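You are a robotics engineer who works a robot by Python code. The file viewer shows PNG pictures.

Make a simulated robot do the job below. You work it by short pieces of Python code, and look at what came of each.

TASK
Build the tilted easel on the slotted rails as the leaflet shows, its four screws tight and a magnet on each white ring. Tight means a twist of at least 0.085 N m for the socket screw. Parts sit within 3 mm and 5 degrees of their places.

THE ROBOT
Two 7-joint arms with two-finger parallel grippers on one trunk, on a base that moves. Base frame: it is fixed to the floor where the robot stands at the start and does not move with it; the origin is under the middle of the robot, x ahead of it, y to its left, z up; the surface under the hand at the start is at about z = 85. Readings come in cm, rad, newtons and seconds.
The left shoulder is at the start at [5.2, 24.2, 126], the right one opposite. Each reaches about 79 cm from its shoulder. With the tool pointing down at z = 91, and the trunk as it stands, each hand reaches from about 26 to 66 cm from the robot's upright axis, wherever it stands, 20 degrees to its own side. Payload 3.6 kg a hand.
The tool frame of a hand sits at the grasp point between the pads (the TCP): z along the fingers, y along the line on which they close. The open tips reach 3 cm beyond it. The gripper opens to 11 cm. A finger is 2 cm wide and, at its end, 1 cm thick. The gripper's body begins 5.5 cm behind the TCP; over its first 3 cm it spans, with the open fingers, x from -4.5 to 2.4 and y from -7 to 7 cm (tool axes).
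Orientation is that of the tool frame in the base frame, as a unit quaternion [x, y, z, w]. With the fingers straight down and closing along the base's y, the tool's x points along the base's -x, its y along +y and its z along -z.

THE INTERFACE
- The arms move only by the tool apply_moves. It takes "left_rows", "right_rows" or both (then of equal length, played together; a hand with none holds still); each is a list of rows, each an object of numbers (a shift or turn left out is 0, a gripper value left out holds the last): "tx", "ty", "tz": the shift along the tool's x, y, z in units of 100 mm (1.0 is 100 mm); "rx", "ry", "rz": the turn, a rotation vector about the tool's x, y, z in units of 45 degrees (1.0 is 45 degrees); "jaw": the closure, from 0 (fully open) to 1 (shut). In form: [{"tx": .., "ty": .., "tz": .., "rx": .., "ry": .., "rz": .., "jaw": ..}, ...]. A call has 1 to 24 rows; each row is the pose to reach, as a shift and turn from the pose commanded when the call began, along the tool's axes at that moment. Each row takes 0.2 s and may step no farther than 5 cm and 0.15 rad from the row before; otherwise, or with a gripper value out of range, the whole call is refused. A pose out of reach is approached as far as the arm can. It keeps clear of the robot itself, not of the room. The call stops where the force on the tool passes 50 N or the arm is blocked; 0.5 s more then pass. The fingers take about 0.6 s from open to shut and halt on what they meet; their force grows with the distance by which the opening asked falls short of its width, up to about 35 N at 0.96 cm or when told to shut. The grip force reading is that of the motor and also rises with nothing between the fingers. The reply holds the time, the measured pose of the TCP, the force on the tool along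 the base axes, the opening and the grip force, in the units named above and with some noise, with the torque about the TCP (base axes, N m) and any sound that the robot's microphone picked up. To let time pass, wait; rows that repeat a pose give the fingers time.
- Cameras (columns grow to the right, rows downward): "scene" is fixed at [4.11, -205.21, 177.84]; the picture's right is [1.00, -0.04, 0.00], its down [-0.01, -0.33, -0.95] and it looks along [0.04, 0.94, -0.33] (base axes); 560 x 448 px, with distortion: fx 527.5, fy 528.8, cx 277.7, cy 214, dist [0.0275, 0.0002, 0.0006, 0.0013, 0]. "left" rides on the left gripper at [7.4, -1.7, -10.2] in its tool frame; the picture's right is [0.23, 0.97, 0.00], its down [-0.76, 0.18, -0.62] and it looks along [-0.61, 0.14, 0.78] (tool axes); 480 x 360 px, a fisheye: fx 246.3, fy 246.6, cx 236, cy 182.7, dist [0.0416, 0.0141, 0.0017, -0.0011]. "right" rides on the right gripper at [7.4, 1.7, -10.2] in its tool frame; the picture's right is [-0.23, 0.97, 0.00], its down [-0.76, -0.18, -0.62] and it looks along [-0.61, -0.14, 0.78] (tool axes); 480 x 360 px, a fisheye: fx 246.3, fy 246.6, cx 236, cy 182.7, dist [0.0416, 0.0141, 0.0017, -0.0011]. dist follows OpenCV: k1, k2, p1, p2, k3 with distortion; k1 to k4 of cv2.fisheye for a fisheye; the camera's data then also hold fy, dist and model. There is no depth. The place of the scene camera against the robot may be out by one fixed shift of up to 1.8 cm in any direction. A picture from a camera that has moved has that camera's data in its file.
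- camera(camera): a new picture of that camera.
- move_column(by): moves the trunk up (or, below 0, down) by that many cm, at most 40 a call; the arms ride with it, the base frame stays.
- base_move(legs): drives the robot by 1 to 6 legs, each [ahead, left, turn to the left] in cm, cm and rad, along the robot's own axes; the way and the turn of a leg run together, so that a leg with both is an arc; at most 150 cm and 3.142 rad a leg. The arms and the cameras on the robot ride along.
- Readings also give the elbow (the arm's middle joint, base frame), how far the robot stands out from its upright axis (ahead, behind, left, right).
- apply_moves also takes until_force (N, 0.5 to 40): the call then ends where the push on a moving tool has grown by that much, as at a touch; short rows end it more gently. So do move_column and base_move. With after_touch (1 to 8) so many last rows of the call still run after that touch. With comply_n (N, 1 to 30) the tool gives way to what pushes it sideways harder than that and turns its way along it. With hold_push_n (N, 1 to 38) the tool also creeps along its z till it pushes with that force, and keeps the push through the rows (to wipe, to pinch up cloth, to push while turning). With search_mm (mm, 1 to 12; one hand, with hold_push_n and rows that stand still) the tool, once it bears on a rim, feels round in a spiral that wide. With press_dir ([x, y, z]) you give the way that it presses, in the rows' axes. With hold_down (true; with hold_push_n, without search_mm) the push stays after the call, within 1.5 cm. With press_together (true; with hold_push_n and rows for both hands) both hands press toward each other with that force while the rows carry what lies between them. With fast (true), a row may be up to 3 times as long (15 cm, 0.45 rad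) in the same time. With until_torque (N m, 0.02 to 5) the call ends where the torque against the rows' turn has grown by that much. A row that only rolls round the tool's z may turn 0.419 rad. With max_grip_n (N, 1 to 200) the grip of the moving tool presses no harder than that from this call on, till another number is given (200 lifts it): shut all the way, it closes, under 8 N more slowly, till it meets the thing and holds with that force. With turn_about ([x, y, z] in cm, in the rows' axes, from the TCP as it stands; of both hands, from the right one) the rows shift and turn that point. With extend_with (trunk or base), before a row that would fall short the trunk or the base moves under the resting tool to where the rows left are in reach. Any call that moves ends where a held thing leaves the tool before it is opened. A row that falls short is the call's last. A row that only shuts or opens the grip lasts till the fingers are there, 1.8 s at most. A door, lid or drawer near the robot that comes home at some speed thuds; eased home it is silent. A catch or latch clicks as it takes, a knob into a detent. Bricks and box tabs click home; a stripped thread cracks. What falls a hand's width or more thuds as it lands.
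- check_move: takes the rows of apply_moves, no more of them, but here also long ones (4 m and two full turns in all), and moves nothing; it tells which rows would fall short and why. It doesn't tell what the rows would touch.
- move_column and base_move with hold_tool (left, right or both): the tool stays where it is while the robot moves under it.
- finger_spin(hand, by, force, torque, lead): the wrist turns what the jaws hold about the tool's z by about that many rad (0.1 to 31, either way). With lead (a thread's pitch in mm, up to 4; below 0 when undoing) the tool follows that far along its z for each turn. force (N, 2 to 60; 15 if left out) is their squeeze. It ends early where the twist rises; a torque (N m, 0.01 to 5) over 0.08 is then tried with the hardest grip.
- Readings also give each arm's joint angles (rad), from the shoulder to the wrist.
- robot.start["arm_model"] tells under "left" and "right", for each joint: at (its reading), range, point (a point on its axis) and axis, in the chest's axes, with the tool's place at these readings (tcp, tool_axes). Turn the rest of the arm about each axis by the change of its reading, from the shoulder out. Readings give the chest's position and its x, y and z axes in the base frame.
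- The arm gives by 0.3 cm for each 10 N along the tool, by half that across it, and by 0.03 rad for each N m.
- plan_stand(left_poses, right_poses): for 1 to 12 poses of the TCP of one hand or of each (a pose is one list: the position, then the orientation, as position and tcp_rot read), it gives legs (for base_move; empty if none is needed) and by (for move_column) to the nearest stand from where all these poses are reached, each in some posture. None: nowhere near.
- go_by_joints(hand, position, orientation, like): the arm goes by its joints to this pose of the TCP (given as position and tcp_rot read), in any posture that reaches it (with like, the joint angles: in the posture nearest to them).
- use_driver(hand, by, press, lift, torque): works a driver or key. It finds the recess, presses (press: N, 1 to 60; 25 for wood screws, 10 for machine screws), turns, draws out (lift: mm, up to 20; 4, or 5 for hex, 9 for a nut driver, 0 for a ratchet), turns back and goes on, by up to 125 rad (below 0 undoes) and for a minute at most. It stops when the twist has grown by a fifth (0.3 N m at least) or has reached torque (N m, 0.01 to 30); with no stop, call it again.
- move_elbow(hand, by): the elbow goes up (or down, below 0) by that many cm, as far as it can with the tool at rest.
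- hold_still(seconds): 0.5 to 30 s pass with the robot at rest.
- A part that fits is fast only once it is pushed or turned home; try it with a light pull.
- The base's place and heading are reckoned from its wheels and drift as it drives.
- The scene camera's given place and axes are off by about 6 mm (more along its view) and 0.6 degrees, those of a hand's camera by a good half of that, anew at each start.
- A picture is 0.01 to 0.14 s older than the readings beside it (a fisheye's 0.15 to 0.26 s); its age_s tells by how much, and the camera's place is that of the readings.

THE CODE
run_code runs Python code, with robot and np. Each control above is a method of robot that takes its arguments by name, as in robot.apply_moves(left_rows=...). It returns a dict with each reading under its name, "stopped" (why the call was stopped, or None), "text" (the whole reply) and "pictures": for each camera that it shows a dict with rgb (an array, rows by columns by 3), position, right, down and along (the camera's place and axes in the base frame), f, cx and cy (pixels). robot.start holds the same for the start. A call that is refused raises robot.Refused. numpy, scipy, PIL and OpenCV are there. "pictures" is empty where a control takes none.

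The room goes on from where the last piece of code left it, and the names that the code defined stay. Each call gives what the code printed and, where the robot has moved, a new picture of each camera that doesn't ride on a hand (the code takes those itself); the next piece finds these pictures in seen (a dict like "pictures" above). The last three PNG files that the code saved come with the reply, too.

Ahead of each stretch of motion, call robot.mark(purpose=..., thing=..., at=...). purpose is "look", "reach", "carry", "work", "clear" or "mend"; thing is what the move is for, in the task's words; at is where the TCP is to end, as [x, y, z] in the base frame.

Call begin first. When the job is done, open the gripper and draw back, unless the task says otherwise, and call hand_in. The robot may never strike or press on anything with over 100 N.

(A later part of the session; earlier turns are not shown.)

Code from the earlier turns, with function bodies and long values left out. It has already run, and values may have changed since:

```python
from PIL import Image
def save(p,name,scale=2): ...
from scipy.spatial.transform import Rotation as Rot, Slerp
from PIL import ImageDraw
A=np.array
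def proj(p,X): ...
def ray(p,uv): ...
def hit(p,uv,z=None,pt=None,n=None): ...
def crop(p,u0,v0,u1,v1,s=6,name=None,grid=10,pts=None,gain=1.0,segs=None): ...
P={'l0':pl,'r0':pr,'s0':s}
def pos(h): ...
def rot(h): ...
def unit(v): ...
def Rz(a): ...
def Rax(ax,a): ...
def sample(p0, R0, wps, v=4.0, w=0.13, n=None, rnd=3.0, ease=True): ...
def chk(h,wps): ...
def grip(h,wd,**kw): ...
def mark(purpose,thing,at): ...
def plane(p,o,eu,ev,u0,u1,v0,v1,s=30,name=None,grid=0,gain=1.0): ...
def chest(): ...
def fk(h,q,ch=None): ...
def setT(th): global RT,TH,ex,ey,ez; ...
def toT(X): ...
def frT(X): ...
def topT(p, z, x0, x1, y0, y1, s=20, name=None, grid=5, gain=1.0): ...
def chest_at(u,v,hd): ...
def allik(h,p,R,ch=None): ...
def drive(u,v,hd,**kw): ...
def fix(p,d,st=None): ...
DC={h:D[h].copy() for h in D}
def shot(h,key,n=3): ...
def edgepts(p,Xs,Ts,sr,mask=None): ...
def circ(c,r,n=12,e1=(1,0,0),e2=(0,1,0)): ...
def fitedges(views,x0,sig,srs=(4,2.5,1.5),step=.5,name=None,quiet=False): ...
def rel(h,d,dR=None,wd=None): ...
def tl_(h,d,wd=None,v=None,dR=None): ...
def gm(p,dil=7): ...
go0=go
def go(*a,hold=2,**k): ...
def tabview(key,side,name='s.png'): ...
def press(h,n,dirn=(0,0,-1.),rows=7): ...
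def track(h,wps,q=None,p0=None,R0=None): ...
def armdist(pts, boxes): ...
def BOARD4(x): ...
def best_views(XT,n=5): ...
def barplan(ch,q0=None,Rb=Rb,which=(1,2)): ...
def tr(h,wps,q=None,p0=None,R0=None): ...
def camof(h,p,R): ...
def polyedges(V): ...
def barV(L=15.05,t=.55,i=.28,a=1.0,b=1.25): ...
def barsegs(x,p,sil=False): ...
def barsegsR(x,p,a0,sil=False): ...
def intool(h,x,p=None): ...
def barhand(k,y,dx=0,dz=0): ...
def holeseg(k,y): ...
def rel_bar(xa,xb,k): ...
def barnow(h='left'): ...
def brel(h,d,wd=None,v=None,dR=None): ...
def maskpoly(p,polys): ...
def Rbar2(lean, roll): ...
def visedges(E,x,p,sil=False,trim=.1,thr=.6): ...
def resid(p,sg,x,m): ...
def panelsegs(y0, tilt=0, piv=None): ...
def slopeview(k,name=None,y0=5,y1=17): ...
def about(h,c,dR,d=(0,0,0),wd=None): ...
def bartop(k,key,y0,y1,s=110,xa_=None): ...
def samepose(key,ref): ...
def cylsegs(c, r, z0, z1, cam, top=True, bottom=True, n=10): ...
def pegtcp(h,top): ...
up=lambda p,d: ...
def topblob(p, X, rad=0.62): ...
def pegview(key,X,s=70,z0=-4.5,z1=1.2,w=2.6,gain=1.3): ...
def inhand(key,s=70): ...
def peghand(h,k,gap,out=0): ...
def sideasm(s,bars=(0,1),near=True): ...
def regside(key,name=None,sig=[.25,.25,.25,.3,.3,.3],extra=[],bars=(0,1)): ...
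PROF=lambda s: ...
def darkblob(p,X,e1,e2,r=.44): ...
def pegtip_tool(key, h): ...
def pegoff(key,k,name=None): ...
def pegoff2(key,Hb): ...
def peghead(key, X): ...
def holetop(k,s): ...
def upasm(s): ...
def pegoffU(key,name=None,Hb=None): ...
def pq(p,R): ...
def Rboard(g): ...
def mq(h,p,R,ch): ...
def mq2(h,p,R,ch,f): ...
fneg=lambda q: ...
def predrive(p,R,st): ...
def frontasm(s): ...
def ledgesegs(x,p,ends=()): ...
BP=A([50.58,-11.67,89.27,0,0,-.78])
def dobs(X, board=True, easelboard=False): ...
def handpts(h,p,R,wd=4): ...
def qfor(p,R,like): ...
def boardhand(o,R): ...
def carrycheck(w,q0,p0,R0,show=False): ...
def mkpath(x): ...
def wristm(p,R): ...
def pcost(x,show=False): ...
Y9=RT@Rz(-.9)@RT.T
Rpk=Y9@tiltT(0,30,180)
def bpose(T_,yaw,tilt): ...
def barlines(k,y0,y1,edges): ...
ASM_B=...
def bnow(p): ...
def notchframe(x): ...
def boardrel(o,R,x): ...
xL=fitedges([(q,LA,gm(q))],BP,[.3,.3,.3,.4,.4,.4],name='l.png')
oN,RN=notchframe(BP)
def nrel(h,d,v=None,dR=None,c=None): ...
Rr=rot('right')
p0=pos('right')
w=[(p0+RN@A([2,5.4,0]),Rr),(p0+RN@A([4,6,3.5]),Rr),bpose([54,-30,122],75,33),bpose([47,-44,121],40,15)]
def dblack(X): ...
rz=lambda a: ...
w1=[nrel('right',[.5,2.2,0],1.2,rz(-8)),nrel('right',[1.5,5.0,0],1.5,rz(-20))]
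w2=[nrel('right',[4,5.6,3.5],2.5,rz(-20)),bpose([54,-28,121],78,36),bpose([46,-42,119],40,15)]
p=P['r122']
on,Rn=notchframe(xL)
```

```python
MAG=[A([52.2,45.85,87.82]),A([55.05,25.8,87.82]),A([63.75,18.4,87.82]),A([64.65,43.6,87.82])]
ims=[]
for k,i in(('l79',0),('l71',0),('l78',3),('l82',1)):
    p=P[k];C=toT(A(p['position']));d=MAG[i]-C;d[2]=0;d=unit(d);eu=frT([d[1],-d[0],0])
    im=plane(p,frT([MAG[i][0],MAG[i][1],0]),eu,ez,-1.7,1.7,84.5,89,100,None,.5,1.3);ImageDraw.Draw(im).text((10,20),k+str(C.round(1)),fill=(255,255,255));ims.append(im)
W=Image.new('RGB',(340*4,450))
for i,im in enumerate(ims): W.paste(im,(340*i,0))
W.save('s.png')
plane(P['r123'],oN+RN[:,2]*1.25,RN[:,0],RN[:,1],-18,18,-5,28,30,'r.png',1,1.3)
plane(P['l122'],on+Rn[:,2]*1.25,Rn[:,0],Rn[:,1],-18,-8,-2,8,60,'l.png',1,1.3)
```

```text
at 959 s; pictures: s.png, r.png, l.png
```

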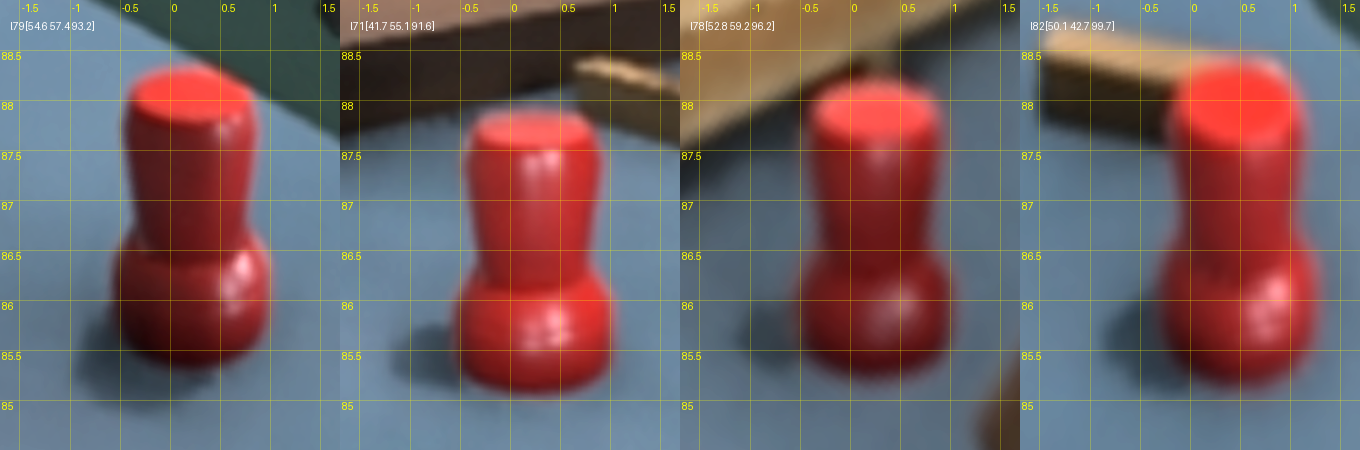

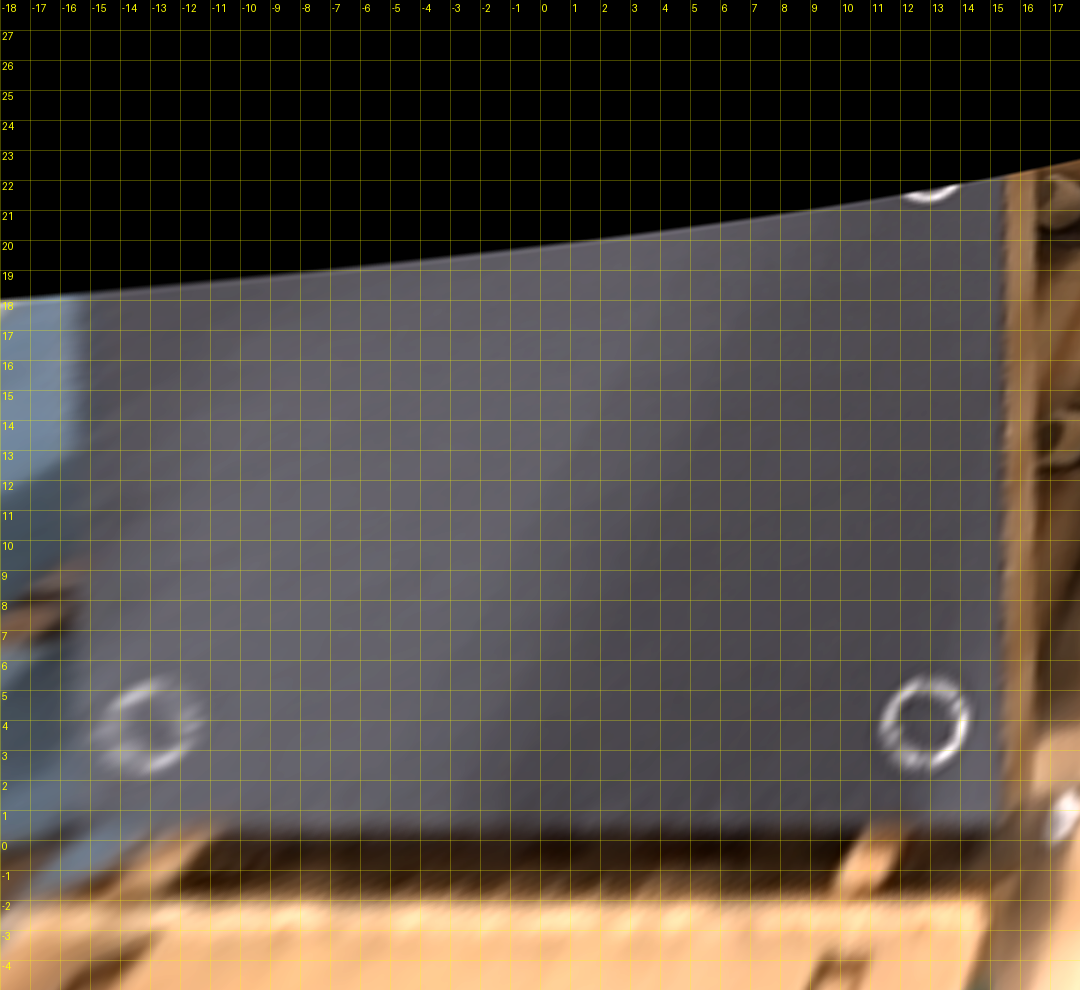

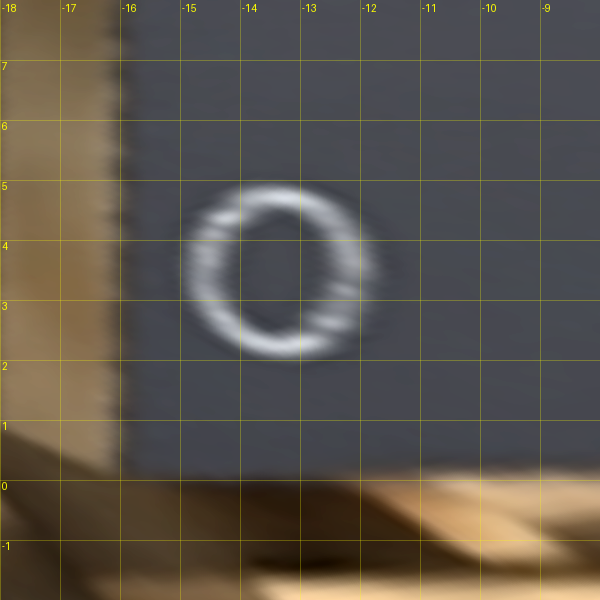

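```python
RINGS={'LL':(-13,3.5),'LR':(13,3.5),'UL':(-13,22.5),'UR':(13,22.5)}
def ringpt(k): return oN+RN@A([RINGS[k][0],RINGS[k][1],1.25])
def maggrip(lam):
    # tool in the magnet's frame (z its axis, origin its foot); lam>0 puts the camera over the magnet
    l=np.radians(lam);z=A([np.sin(l),0,-np.cos(l)]);x=A([np.cos(l),0,np.sin(l)]);R=np.c_[x,np.cross(z,x),z]
    h=1.05+2.77*np.cos(l)+.9*abs(np.sin(l));return A([0,0,h])-z*0+A([-np.tan(l)*(h-2.0),0,0]),R
def magpose(o,F,phi,lam):
    t,R=maggrip(lam);G=F@Rz(phi);return o+G@t,G@R
cch,Cch=chest()
def dtorso(X,ch=None):
    c,C=ch or (cch,Cch);Y=(A(X)-c)@C;k=np.clip(1-np.maximum(0,-Y[:,2]-18)**2/900,.6,1);r=np.hypot(Y[:,0]/16.5,Y[:,1]/18.5)/k;return ((r-1)*17*k).min()
def bestleft(p,R,ch=None):
    out=[]
    for q,m,e,i in allik('left',p,R,ch):
        if q[5]>0 or q[2]>.6 or q[0]<-.3: continue
        pts=fk('left',q,ch)[2];fa=np.linspace(pts[3],pts[5],6);out.append((min(m,q[3]-.4,(dtorso(fa,ch)-6)/8,(dblack(fa)-5)/8),q))
    return max(out,key=lambda x:x[0]) if out else (-1,None)
FN=np.c_[RN[:,1],-RN[:,0],RN[:,2]]   # x up the slope, y left
for k in RINGS:
    res=[]
    for lam in (0,15,30,-15,-30):
        for phi in range(-180,180,30):
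            p,R=magpose(ringpt(k),FN,phi,lam);hp=handpts('left',p+RN[:,2]*3,R,2.4);dt=dtorso(hp)
            if dt<2.5 or dobs(handpts('left',p,R,2.4)[16:],False)[0]<1.5: continue
            m,q=bestleft(p,R)
            if m>.12: res.append((round(m,2),lam,phi,round(dt,1),np.round(q,2).tolist(),np.round(toT(R[:,2]),2).tolist()))
    print(k)
    for x_ in sorted(res,key=lambda x:-x[0])[:9]: print('  ',x_)
```

```text
LL
LR
UL
   (np.float64(0.64), 30, 150, np.float64(10.0), [1.87, 0.24, -1.69, 1.79, 2.2, -2.15, 1.91], [0.31, 0.25, -0.92])
   (np.float64(0.64), -30, -30, np.float64(11.7), [1.87, 0.24, -1.69, 1.79, 2.2, -2.15, -1.23], [0.31, 0.25, -0.92])
   (np.float64(0.63), 30, -180, np.float64(11.2), [1.64, 0.4, -1.4, 1.88, 2.08, -2.14, 2.26], [0.26, -0.0, -0.97])
   (np.float64(0.63), -30, 0, np.float64(13.3), [1.64, 0.4, -1.4, 1.88, 2.08, -2.14, -0.88], [0.26, -0.0, -0.97])
   (np.float64(0.51), 15, 120, np.float64(4.8), [1.81, 0.24, -1.7, 2.01, 1.94, -2.29, 1.67], [0.59, 0.22, -0.77])
   (np.float64(0.51), -15, -60, np.float64(4.8), [1.81, 0.24, -1.7, 2.01, 1.94, -2.29, -1.47], [0.59, 0.22, -0.77])
   (np.float64(0.5), 15, 150, np.float64(6.4), [1.7, 0.32, -1.55, 2.02, 1.93, -2.28, 2.06], [0.53, 0.12, -0.84])
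   (np.float64(0.5), -15, -30, np.float64(6.4), [1.7, 0.32, -1.55, 2.02, 1.93, -2.28, -1.09], [0.53, 0.12, -0.84])
   (np.float64(0.49), 30, 120, np.float64(8.9), [1.93, 0.09, -1.81, 1.77, 2.25, -2.32, 1.67], [0.44, 0.43, -0.79])
UR
   (np.float64(0.31), 30, -90, np.float64(8.4), [1.58, -0.09, -1.59, 1.65, 1.05, -1.45, -2.54], [0.61, -0.51, -0.61])
   (np.float64(0.31), -30, 90, np.float64(8.4), [1.58, -0.09, -1.59, 1.65, 1.05, -1.45, 0.6], [0.61, -0.51, -0.61])
   (np.float64(0.27), -30, 60, np.float64(11.0), [1.65, -0.13, -1.53, 1.47, 1.43, -1.43, -0.1], [0.43, -0.44, -0.79])
   (np.float64(0.25), 30, -60, np.float64(5.5), [1.37, -0.15, -1.55, 1.67, 0.73, -1.73, -1.96], [0.78, -0.44, -0.44])
   (np.float64(0.25), -30, 120, np.float64(5.5), [1.37, -0.15, -1.55, 1.67, 0.73, -1.73, 1.18], [0.78, -0.44, -0.44])
   (np.float64(0.14), 15, -90, np.float64(8.3), [1.58, -0.26, -1.55, 1.46, 1.25, -1.8, -2.44], [0.68, -0.27, -0.68])
   (np.float64(0.14), -15, 90, np.float64(8.3), [1.58, -0.26, -1.55, 1.46, 1.25, -1.8, 0.7], [0.68, -0.27, -0.68])
   (np.float64(0.13), 30, -150, np.float64(14.6), [1.79, -0.27, -1.62, 1.17, 1.86, -1.52, 2.43], [0.3, -0.25, -0.92])
   (np.float64(0.13), -30, 30, np.float64(14.6), [1.79, -0.27, -1.62, 1.17, 1.86, -1.52, -0.71], [0.3, -0.25, -0.92])
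at 959 s; pictures: none, as the robot has not moved
```

```python
def search(k,ch=None,n=6,lams=(0,15,30,-15,-30)):
    res=[]
    for lam in lams:
        for phi in range(-180,180,30):
            p,R=magpose(ringpt(k),FN,phi,lam);dt=dtorso(handpts('left',p+RN[:,2]*2,R,2.4),ch)
            do=dobs(handpts('left',p,R,2.4)[24:],False)
            if dt<1.5 or (do[0]<1.0 and do[1]!='torso'): continue
            m,q=bestleft(p,R,ch)
            if m>.05: res.append((round(float(m),2),lam,phi,round(float(dt),1),np.round(q,2).tolist(),np.round(toT(R[:,2]),2).tolist()))
    for x_ in sorted(res,key=lambda x:-x[0])[:n]: print('  ',k,x_)
for st in (None,(4,-1,-5),(3,-8,-8)):
    print(st)
    for k in ('LL','LR')+(('UR',) if st else ()): search(k,None if st is None else chest_at(*st))
```

```text
None
   LL (0.24, -30, 0, 1.5, [1.17, 0.36, -1.48, 2.27, 1.81, -2.39, -0.39], [0.26, -0.0, -0.97])
   LL (0.09, -30, 30, 2.0, [0.48, 0.31, -0.9, 2.42, 1.48, -2.61, -0.39], [0.3, -0.25, -0.92])
   LR (0.11, 30, -150, 4.7, [1.18, -0.3, -1.52, 1.54, 1.35, -1.92, 2.87], [0.3, -0.25, -0.92])
   LR (0.11, -30, 30, 4.7, [1.3, -0.29, -1.61, 1.54, 1.4, -1.79, -0.25], [0.3, -0.25, -0.92])
(4, -1, -5)
   LL (0.51, 30, 150, 4.2, [1.49, 0.23, -1.74, 2.0, 1.92, -2.25, 2.25], [0.31, 0.25, -0.92])
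   LL (0.51, -30, -30, 6.0, [1.49, 0.23, -1.74, 2.0, 1.92, -2.25, -0.9], [0.31, 0.25, -0.92])
   LL (0.4, 30, 120, 3.3, [1.68, -0.0, -2.01, 1.91, 2.02, -2.22, 1.97], [0.44, 0.43, -0.79])
   LL (0.4, -30, -60, 3.3, [1.68, -0.0, -2.01, 1.91, 2.02, -2.22, -1.17], [0.44, 0.43, -0.79])
   LL (0.39, 30, -180, 5.5, [1.05, 0.39, -1.27, 2.12, 1.76, -2.44, 2.5], [0.26, -0.0, -0.97])
   LL (0.39, -30, 0, 7.6, [1.05, 0.39, -1.27, 2.12, 1.76, -2.44, -0.64], [0.26, -0.0, -0.97])
   LR (0.3, 30, -90, 3.1, [0.95, -0.1, -1.52, 1.71, 0.54, -1.61, -2.63], [0.61, -0.51, -0.61])
   LR (0.3, -30, 90, 3.1, [0.95, -0.1, -1.52, 1.71, 0.54, -1.61, 0.51], [0.61, -0.51, -0.61])
   LR (0.27, -30, 60, 5.9, [1.16, -0.13, -1.54, 1.63, 0.99, -1.6, 0.03], [0.43, -0.44, -0.79])
   LR (0.19, 30, -120, 5.9, [1.64, -0.22, -1.96, 1.63, 1.14, -1.19, -2.81], [0.43, -0.44, -0.79])
   LR (0.16, 30, -150, 9.5, [1.34, -0.25, -1.58, 1.41, 1.4, -1.66, 2.7], [0.3, -0.25, -0.92])
   LR (0.16, -30, 30, 9.5, [1.34, -0.25, -1.58, 1.42, 1.4, -1.66, -0.45], [0.3, -0.25, -0.92])
   UR (0.34, -30, 90, 14.4, [1.6, -0.06, -1.6, 1.48, 1.05, -1.25, 0.41], [0.61, -0.51, -0.61])
   UR (0.33, 30, -90, 14.4, [1.71, -0.07, -1.72, 1.48, 1.09, -1.15, -2.66], [0.61, -0.51, -0.61])
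   UR (0.29, 30, -60, 11.7, [1.41, -0.11, -1.53, 1.52, 0.68, -1.5, -2.1], [0.78, -0.44, -0.44])
   UR (0.29, -30, 120, 11.7, [1.41, -0.11, -1.53, 1.52, 0.68, -1.5, 1.04], [0.78, -0.44, -0.44])
   UR (0.28, -30, 60, 17.2, [1.67, -0.13, -1.55, 1.26, 1.48, -1.29, -0.34], [0.43, -0.44, -0.79])
   UR (0.24, 30, -120, 17.2, [1.47, -0.16, -1.29, 1.26, 1.33, -1.52, 2.76], [0.43, -0.44, -0.79])
(3, -8, -8)
   LL (0.37, 30, 120, 3.1, [1.6, 0.32, -1.96, 2.15, 1.99, -2.41, 2.07], [0.44, 0.43, -0.79])
   LL (0.37, -30, -60, 3.1, [1.6, 0.32, -1.96, 2.15, 1.99, -2.41, -1.07], [0.44, 0.43, -0.79])
   LL (0.31, 30, 150, 6.0, [1.34, 0.54, -1.6, 2.2, 1.91, -2.42, 2.26], [0.31, 0.25, -0.92])
   LL (0.31, -30, -30, 6.4, [1.34, 0.54, -1.6, 2.2, 1.91, -2.42, -0.89], [0.31, 0.25, -0.92])
   LL (0.23, 30, -180, 6.9, [0.79, 0.6, -0.96, 2.29, 1.81, -2.59, 2.42], [0.26, -0.0, -0.97])
   LL (0.23, -30, 0, 8.9, [0.79, 0.6, -0.96, 2.29, 1.81, -2.59, -0.72], [0.26, -0.0, -0.97])
   LR (0.55, -30, 60, 4.0, [1.15, 0.15, -1.52, 1.91, 1.01, -1.65, 0.1], [0.43, -0.44, -0.79])
   LR (0.44, -30, 30, 7.6, [1.35, 0.04, -1.59, 1.74, 1.42, -1.71, -0.34], [0.3, -0.25, -0.92])
   LR (0.39, -15, 60, 3.2, [1.14, -0.01, -1.56, 1.82, 1.07, -2.06, 0.35], [0.59, -0.23, -0.77])
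   LR (0.37, 30, -120, 4.0, [1.81, -0.03, -2.13, 1.91, 1.03, -1.1, -2.6], [0.43, -0.44, -0.79])
   LR (0.36, 15, -120, 3.2, [1.4, -0.04, -1.78, 1.82, 1.19, -1.87, -2.64], [0.59, -0.23, -0.77])
   LR (0.33, 30, -150, 7.6, [0.85, -0.07, -1.11, 1.74, 1.23, -2.21, 2.63], [0.3, -0.25, -0.92])
   UR (0.63, -30, 90, 13.2, [1.63, 0.23, -1.63, 1.76, 1.04, -1.27, 0.47], [0.61, -0.51, -0.61])
   UR (0.58, 30, -60, 10.9, [1.41, 0.18, -1.53, 1.81, 0.71, -1.56, -2.05], [0.78, -0.44, -0.44])
   UR (0.58, -30, 60, 16.3, [1.69, 0.18, -1.59, 1.57, 1.48, -1.29, -0.26], [0.43, -0.44, -0.79])
   UR (0.58, -30, 120, 10.9, [1.41, 0.18, -1.53, 1.81, 0.71, -1.56, 1.1], [0.78, -0.44, -0.44])
   UR (0.52, 30, -90, 13.2, [2.0, 0.13, -2.05, 1.76, 1.03, -0.92, -2.4], [0.61, -0.51, -0.61])
   UR (0.47, -15, 90, 13.5, [1.63, 0.07, -1.59, 1.63, 1.24, -1.66, 0.6], [0.68, -0.27, -0.68])
at 959 s; pictures: none, as the robot has not moved
```

```python
ST2=(4,-4,-6);ch2=chest_at(*ST2)
for k in RINGS: search(k,ch2,3,(-30,))
for i,M in enumerate(MAG):
    out=[]
    for phi in range(0,181,15):
        p,R=magpose(frT([M[0],M[1],85.55]),RT,phi,-30);m,q=bestleft(p,R,ch2)
        if m>.2: out.append((phi,round(float(m),2),round(float(q[6]),2)))
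    print(i,M,out)
print(np.round(toT(magpose(frT([55,25,85.55]),RT,90,-30)[0]),2),np.round(RT.T@magpose(frT([55,25,85.55]),RT,90,-30)[1],2))
```

```text
LL (0.49, -30, -60, 2.6, [1.7, 0.1, -2.04, 2.03, 1.99, -2.21, -1.15], [0.44, 0.43, -0.79])
   LL (0.41, -30, -30, 5.5, [1.5, 0.35, -1.76, 2.1, 1.89, -2.23, -0.9], [0.31, 0.25, -0.92])
   LL (0.3, -30, 0, 7.5, [1.02, 0.5, -1.23, 2.21, 1.76, -2.42, -0.67], [0.26, -0.0, -0.97])
   LR (0.38, -30, 60, 4.5, [1.16, -0.02, -1.54, 1.76, 1.0, -1.64, 0.08], [0.43, -0.44, -0.79])
   LR (0.37, -30, 90, 1.9, [1.21, -0.01, -1.75, 1.84, 0.67, -1.6, 0.81], [0.61, -0.51, -0.61])
   LR (0.27, -30, 30, 8.1, [1.34, -0.13, -1.59, 1.57, 1.41, -1.7, -0.38], [0.3, -0.25, -0.92])
   UL (0.77, -30, 0, 20.1, [1.66, 0.5, -1.43, 1.75, 2.02, -2.02, -1.15], [0.26, -0.0, -0.97])
   UL (0.74, -30, -30, 18.1, [1.9, 0.34, -1.76, 1.67, 2.11, -2.02, -1.48], [0.31, 0.25, -0.92])
   UL (0.63, -30, 30, 20.1, [1.21, 0.51, -0.87, 1.88, 1.86, -2.2, -0.76], [0.3, -0.25, -0.92])
   UR (0.46, -30, 90, 13.3, [1.61, 0.06, -1.61, 1.61, 1.05, -1.28, 0.45], [0.61, -0.51, -0.61])
   UR (0.41, -30, 120, 10.7, [1.41, 0.01, -1.53, 1.66, 0.7, -1.55, 1.08], [0.78, -0.44, -0.44])
   UR (0.4, -30, 60, 16.3, [1.67, 0.0, -1.56, 1.42, 1.48, -1.3, -0.28], [0.43, -0.44, -0.79])
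0 [52.2  45.85 87.82] [(90, 0.26, -1.3), (105, 0.5, -1.03), (120, 0.7, -0.82), (135, 0.88, -0.6), (150, 1.03, -0.36), (165, 0.96, -0.09), (180, 0.86, 0.17)]
1 [55.05 25.8  87.82] [(0, 0.31, -1.95), (15, 0.31, -1.73), (30, 0.37, -1.54), (45, 0.48, -1.36), (60, 0.62, -1.18), (75, 0.77, -1.0), (90, 0.92, -0.82), (105, 1.05, -0.61), (120, 0.92, -0.37), (135, 0.8, -0.14), (150, 0.71, 0.06), (165, 0.64, 0.34), (180, 0.6, 0.66)]
2 [63.75 18.4  87.82] [(90, 0.46, -0.91), (105, 0.69, -0.66), (120, 0.86, -0.37), (135, 1.0, -0.04), (150, 1.01, 0.33), (165, 0.96, 0.71), (180, 0.94, 1.08)]
3 [64.65 43.6  87.82] [(150, 0.48, -0.54), (165, 0.67, -0.22), (180, 0.79, 0.1)]
[55.   26.1  89.45] [[ 0.    1.   -0.  ]
 [ 0.87 -0.   -0.5 ]
 [-0.5   0.   -0.87]]
at 959 s; pictures: none, as the robot has not moved
```

```python
def magpick(i,phi): return magpose(frT([MAG[i][0],MAG[i][1],85.55]),RT,phi,-30)
pg,Rg=magpick(2,125)
mark('reach','magnet',pg)
r=drive(*ST2)
r=go(left=[(frT([52,19,99]),Rg,3.5),(pg-Rg[:,2]*1.5+[0,0,2.2],Rg,2.8,2.5)],v=4,hold=3)
shot('left','l124',5);shot('right','r124',5);save(P['l124'],'l.png');save(P['r124'],'r.png')
```

```text
t=960.9 stop=None
 l T[ 36.36   9.91 101.51] z=[-0.017 -0.501 -0.866] y=[ 0.999 -0.034  0.   ] F=[-0.2 -0.8 -0.1] M=[ 0.01 -0.01 -0.02] w=7.03 g=0.0 q=[ 0.28  0.78 -0.33  2.43  1.93 -2.02  0.17]
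 r T[ 38.53 -46.18 118.59] z=[ 0.261  0.491 -0.831] y=[ 0.59  -0.762 -0.266] F=[-0.5 -0.6  0.1] M=[0.04 0.01 0.01] w=3.18 g=0.0 q=[ 0.76  1.57 -0.42  1.92 -1.56  1.68 -0.83] 
base [ 4.035 -4.092 -6.541]
t=963.7 stop=None
 l T[62.76 19.83 92.93] z=[ 0.284 -0.408 -0.868] y=[0.821 0.571 0.001] F=[-0.1  0.4 -0.2] M=[ 0.01 -0.02  0.02] w=2.85 g=0.0 q=[ 0.6   0.5  -0.2   1.42  1.44 -1.75 -0.18] 
  err left [ 0.07 -0.08 -0.01] 0.3 deg
at 964 s; pictures: scene, l.png, r.png
```

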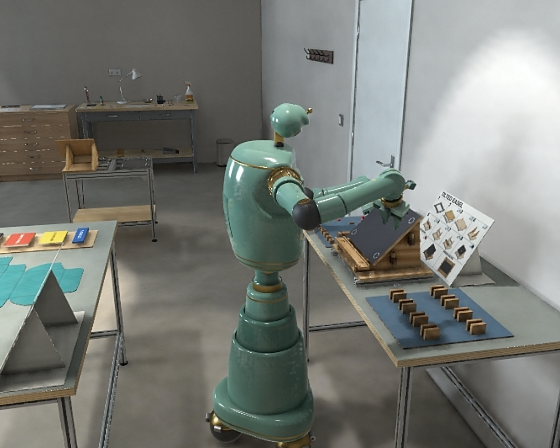

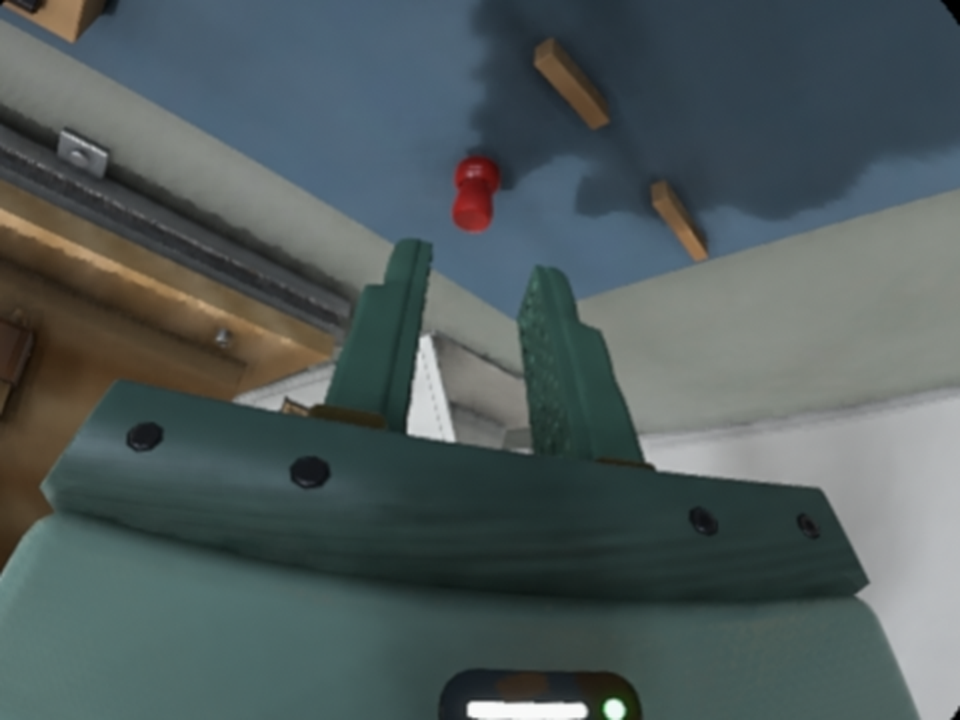

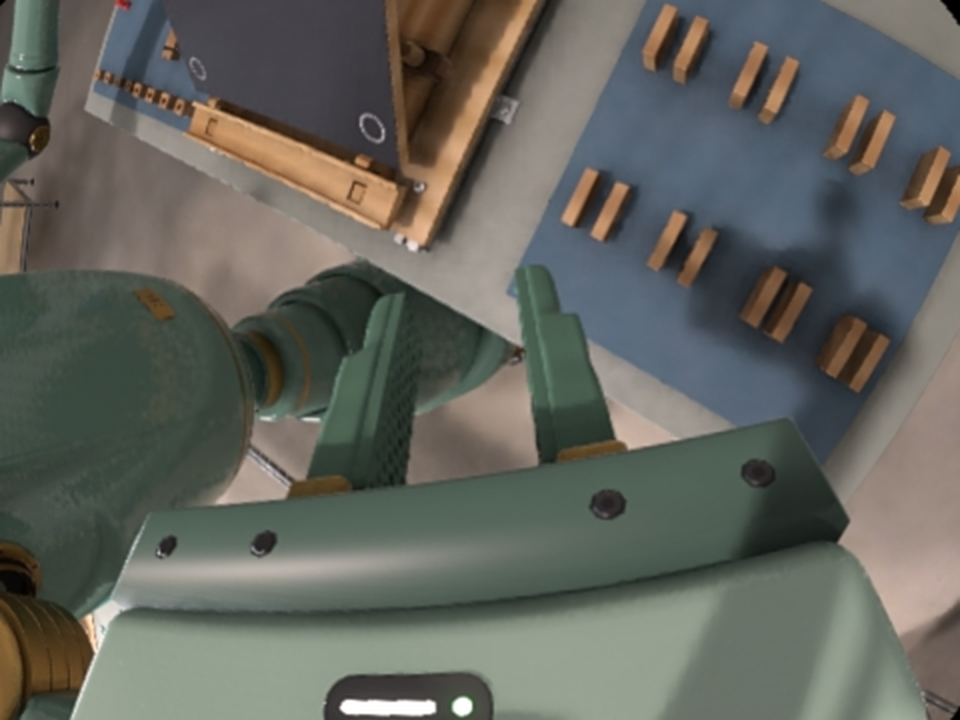

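```python
import inspect
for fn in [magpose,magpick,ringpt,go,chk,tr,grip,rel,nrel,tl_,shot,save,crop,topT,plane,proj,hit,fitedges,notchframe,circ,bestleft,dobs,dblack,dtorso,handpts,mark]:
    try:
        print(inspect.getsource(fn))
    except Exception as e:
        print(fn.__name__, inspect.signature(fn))
save(P['l124'],'l124')
save(P['r124'],'r124')
print(MAG, RINGS)
```

```text
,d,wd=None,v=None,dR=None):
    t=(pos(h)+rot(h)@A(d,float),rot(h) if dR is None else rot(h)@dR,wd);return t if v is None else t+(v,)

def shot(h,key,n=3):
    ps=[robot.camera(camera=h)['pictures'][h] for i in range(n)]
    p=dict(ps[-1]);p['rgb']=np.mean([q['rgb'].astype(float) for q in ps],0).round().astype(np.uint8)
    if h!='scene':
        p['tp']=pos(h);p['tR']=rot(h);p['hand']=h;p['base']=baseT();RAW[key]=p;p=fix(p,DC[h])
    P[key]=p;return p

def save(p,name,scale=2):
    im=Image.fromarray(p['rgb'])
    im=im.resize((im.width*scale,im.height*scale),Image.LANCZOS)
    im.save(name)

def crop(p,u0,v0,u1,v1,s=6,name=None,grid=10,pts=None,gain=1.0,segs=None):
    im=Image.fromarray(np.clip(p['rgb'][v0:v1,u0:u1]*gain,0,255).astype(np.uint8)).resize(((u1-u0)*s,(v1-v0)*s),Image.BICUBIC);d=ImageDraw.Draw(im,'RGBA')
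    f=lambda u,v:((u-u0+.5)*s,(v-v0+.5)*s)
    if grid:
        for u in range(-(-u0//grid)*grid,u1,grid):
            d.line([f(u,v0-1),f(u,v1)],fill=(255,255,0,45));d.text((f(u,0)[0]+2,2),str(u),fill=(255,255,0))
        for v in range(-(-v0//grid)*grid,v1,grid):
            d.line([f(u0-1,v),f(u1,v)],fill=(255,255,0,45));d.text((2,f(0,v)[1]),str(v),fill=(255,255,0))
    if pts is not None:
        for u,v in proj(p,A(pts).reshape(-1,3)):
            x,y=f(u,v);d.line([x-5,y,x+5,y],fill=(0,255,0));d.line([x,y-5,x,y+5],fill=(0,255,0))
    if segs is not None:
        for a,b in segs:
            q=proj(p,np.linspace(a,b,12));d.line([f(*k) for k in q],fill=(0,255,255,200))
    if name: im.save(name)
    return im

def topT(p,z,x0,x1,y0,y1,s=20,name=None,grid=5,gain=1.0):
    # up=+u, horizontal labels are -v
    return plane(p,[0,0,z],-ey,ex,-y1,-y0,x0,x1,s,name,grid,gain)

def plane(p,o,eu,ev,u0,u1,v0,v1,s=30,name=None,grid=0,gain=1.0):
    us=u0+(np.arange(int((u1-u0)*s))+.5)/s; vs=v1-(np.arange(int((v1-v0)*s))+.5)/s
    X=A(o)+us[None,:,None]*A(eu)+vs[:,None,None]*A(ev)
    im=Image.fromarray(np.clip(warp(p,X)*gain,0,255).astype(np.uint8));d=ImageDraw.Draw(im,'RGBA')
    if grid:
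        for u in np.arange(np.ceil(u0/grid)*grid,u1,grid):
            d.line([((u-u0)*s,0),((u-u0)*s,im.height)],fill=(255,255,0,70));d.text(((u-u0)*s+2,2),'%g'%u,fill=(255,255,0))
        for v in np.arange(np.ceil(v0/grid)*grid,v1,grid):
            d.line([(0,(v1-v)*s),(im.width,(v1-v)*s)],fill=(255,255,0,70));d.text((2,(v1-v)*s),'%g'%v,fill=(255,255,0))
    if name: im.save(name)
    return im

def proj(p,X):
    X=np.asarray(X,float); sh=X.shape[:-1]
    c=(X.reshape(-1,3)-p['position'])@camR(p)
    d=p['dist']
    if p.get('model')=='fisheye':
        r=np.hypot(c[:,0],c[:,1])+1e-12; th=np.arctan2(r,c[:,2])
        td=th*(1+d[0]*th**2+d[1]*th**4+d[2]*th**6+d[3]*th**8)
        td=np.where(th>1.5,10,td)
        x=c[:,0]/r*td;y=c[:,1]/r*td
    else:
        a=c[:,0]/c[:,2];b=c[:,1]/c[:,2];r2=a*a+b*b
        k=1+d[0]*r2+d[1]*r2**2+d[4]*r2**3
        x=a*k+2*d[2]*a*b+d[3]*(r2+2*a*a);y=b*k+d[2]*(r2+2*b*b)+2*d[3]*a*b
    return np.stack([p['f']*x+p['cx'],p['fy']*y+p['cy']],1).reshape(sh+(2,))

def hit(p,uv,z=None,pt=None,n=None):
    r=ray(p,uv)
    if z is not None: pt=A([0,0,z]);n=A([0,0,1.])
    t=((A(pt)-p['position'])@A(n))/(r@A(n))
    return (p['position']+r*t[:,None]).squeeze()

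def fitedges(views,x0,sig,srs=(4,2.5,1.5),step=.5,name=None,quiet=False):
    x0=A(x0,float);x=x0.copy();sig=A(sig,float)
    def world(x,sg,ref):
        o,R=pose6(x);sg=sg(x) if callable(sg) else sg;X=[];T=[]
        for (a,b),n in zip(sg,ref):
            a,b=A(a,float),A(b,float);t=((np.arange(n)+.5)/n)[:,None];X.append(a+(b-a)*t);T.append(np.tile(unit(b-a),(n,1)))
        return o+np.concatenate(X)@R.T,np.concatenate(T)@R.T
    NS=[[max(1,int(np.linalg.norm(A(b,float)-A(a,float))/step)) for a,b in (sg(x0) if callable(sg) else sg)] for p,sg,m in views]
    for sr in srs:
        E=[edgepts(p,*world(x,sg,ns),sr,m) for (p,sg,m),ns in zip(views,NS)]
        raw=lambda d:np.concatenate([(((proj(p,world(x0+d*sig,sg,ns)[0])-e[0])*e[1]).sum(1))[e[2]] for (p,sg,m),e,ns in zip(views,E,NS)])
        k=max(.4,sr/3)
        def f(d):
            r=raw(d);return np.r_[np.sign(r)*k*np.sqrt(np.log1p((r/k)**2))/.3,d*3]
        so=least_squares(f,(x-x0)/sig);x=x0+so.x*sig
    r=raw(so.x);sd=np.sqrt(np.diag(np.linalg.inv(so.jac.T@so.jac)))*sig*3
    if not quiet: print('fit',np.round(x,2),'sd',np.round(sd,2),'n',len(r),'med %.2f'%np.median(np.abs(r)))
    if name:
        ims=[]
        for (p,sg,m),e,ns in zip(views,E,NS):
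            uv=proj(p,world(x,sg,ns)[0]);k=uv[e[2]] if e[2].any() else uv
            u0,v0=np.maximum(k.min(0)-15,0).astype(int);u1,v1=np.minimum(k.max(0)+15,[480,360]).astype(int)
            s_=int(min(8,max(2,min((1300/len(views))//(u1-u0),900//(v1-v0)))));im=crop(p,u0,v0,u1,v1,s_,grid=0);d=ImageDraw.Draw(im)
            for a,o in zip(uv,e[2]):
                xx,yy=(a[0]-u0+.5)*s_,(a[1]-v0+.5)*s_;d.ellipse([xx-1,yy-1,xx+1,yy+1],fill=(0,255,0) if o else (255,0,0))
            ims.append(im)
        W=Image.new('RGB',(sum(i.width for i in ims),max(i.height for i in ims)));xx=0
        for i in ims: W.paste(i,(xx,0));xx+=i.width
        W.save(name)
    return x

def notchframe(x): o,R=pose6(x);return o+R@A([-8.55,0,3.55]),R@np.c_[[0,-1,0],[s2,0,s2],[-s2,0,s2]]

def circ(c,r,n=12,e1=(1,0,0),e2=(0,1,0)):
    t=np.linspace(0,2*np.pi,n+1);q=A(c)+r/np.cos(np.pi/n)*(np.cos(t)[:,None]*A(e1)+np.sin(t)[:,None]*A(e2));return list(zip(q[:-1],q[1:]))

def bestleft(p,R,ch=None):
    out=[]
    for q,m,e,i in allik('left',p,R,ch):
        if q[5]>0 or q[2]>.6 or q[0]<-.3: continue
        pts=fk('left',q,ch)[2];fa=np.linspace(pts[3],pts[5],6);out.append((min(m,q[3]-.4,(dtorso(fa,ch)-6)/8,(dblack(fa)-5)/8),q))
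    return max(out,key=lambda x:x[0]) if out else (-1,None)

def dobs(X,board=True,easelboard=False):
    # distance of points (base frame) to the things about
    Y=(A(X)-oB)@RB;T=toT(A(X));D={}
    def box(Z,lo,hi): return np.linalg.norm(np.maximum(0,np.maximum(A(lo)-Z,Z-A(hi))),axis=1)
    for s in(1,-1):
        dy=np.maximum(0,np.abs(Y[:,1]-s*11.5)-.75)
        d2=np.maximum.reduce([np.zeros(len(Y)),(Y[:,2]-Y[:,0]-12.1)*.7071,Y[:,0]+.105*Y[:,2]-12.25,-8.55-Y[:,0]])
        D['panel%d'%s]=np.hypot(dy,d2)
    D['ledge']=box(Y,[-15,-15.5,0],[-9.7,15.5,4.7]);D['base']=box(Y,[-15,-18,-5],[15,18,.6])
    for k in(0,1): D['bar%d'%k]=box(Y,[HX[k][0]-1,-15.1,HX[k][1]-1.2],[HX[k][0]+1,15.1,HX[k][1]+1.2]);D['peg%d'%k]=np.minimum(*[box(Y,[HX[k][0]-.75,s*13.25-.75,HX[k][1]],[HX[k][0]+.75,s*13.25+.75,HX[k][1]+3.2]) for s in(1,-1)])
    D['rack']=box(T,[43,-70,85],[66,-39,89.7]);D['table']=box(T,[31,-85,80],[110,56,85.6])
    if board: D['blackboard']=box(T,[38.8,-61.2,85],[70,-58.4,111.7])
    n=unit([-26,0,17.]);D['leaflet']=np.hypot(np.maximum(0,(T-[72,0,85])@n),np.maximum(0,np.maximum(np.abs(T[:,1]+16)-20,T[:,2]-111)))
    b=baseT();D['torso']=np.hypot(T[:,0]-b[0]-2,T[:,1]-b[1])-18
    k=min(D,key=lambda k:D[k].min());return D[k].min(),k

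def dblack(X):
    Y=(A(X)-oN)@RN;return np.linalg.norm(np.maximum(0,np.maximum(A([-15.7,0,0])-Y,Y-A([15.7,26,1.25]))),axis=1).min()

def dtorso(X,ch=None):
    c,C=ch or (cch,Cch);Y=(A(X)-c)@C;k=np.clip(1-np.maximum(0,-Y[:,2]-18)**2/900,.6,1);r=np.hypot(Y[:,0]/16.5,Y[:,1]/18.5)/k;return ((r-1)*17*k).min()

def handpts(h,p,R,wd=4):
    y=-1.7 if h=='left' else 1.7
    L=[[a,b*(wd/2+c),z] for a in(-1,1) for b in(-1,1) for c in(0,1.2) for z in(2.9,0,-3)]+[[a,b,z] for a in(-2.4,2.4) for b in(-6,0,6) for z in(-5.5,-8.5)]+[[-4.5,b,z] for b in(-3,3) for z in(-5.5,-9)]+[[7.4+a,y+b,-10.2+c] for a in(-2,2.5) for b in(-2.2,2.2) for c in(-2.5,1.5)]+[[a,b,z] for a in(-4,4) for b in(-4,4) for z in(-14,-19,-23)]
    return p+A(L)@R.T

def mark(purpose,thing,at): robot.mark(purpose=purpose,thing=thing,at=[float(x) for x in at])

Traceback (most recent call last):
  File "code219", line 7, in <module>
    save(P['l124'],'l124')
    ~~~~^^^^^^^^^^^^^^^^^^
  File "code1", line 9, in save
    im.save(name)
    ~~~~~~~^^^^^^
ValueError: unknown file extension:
at 964 s; pictures: none, as the robot has not moved
```

```python
save(P['l124'],'l124.png')
save(P['r124'],'r124.png')
print(MAG, RINGS)
```

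```text
[array([52.2 , 45.85, 87.82]), array([55.05, 25.8 , 87.82]), array([63.75, 18.4 , 87.82]), array([64.65, 43.6 , 87.82])] {'LL': (-13, 3.5), 'LR': (13, 3.5), 'UL': (-13, 22.5), 'UR': (13, 22.5)}
at 964 s; pictures: l124.png, r124.png
```

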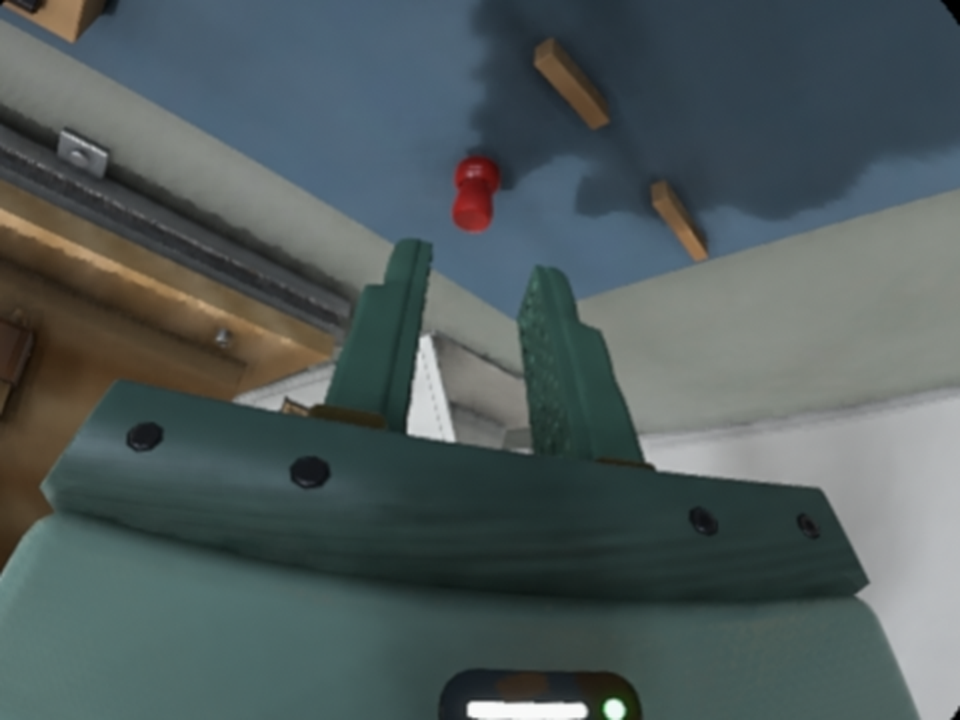

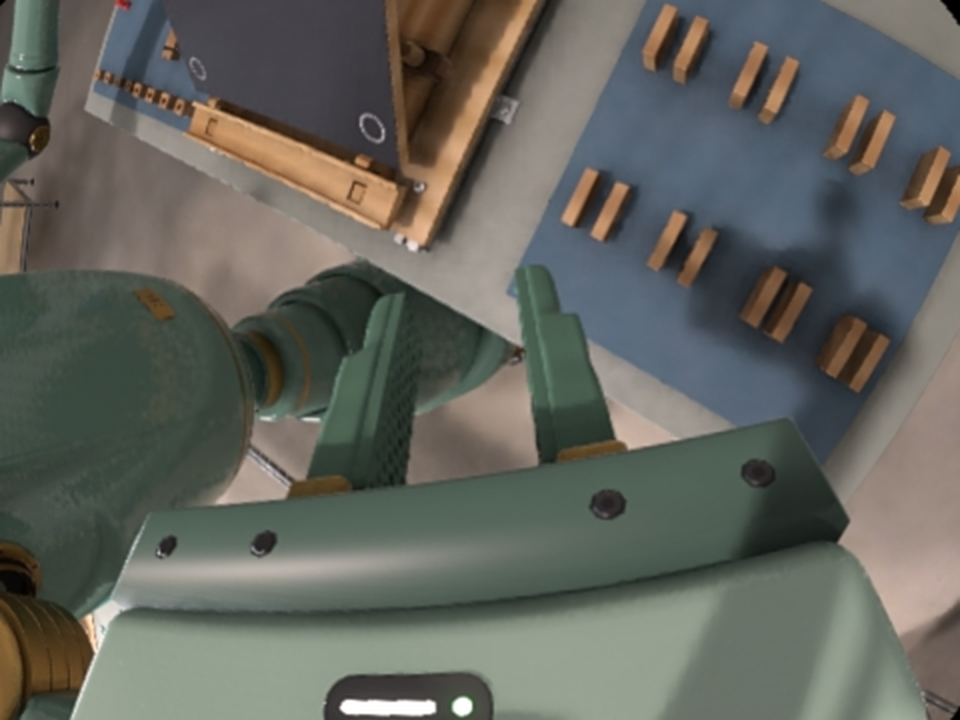

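```python
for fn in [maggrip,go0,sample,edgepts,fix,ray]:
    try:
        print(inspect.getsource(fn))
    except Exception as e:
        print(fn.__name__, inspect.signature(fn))
p=P['l124']
ft=frT([MAG[2][0],MAG[2][1],85.55])
crop(p,215,68,262,125,16,'c.png',grid=5,pts=[ft,ft+[0,0,2.3]],gain=1.4)
print(toT(pg),toT(pos('left')), DC)
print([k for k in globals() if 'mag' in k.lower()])
```

```text
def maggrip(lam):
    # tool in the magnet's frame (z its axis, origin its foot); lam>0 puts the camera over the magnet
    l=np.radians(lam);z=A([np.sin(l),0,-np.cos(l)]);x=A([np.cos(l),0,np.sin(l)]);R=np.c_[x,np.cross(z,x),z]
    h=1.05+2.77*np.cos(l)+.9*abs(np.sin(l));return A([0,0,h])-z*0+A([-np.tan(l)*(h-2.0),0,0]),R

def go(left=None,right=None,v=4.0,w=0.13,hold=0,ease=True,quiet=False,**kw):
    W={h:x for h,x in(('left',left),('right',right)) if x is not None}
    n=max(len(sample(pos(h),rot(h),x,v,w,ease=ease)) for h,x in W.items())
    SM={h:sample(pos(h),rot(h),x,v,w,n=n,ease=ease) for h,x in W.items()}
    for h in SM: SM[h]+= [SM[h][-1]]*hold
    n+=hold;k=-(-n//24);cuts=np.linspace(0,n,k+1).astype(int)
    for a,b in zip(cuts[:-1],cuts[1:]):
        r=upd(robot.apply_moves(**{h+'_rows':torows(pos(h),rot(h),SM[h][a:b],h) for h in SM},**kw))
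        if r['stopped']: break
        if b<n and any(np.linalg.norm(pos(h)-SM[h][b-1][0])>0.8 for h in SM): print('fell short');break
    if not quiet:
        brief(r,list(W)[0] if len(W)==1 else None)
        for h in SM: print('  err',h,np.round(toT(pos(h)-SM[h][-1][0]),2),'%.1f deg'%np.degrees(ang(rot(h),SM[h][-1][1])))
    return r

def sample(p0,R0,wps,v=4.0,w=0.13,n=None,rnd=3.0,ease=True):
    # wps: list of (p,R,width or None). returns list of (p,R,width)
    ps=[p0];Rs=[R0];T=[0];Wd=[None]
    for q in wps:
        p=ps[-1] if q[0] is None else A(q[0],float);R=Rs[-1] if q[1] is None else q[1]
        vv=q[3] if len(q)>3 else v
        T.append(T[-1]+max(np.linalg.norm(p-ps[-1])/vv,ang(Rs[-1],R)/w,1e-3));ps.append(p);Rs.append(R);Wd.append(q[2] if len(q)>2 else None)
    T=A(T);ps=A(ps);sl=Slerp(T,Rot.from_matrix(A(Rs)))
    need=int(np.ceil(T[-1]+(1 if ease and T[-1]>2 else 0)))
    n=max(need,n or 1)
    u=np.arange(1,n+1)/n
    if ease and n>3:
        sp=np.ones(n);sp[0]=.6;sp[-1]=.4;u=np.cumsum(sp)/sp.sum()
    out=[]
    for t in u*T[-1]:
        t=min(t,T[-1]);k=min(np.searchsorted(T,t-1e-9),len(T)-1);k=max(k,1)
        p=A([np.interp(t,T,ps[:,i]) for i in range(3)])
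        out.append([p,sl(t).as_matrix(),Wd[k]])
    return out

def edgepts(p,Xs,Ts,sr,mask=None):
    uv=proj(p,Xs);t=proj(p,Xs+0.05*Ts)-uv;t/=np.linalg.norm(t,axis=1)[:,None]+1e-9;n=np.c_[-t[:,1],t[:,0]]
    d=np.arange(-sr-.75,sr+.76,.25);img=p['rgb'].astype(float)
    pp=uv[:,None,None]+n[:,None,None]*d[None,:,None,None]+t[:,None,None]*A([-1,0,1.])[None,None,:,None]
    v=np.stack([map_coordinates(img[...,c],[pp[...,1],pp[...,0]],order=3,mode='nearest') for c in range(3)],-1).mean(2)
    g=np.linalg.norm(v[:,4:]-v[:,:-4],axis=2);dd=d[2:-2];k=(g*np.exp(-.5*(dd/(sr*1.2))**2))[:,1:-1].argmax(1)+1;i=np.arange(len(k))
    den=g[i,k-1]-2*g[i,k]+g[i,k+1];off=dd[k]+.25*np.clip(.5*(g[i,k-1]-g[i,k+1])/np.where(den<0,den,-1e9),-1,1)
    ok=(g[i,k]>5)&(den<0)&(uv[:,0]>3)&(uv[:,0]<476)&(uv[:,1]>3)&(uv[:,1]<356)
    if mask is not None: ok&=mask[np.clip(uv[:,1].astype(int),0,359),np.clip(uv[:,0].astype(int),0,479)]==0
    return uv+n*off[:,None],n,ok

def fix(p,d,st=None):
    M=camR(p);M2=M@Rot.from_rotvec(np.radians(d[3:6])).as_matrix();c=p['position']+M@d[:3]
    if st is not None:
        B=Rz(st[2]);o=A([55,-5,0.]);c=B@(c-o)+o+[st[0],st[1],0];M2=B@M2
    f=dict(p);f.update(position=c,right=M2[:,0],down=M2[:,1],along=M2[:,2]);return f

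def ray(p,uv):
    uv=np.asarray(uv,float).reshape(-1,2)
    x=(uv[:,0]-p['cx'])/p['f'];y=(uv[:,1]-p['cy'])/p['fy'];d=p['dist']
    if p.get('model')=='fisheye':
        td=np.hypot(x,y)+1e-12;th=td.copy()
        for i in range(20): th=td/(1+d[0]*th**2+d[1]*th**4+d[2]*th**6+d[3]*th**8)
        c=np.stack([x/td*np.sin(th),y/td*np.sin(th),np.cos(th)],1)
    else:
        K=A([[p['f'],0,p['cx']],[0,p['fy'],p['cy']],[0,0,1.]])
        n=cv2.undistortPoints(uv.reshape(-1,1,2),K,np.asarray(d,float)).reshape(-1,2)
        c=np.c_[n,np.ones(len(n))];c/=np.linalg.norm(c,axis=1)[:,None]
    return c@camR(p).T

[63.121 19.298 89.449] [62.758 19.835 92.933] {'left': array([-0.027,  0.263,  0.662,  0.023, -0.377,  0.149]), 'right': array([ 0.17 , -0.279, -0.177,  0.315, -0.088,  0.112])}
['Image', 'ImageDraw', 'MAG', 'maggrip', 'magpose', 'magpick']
at 964 s; pictures: c.png
```

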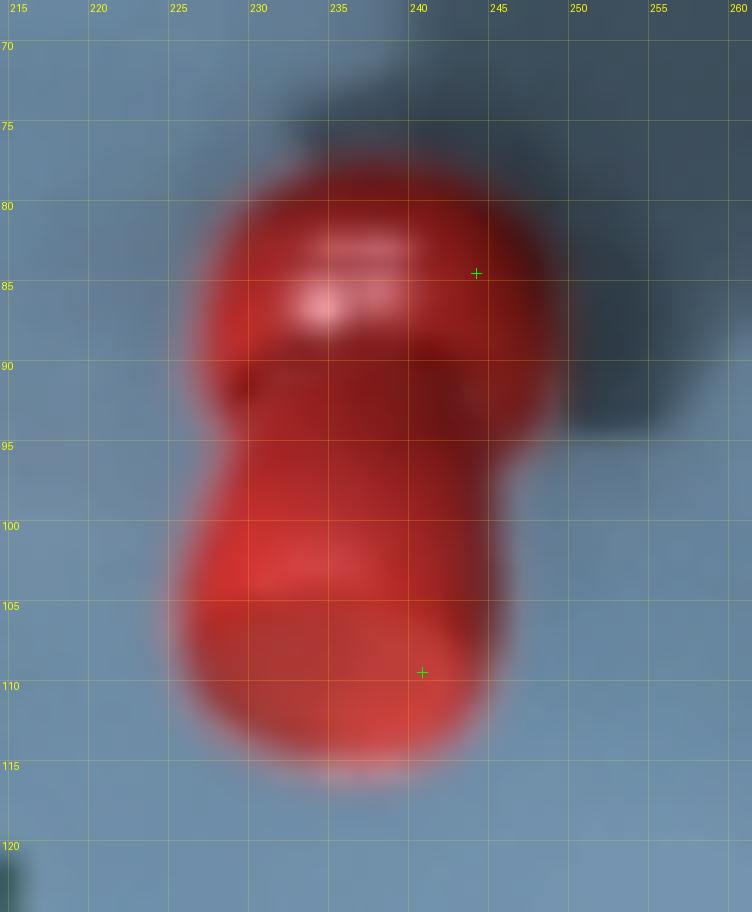

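```python
from skimage import measure as _m
```

```text
Traceback (most recent call last):
  File "code222", line 1, in <module>
    from skimage import measure as _m
ModuleNotFoundError: No module named 'skimage'
at 964 s; pictures: none, as the robot has not moved
```

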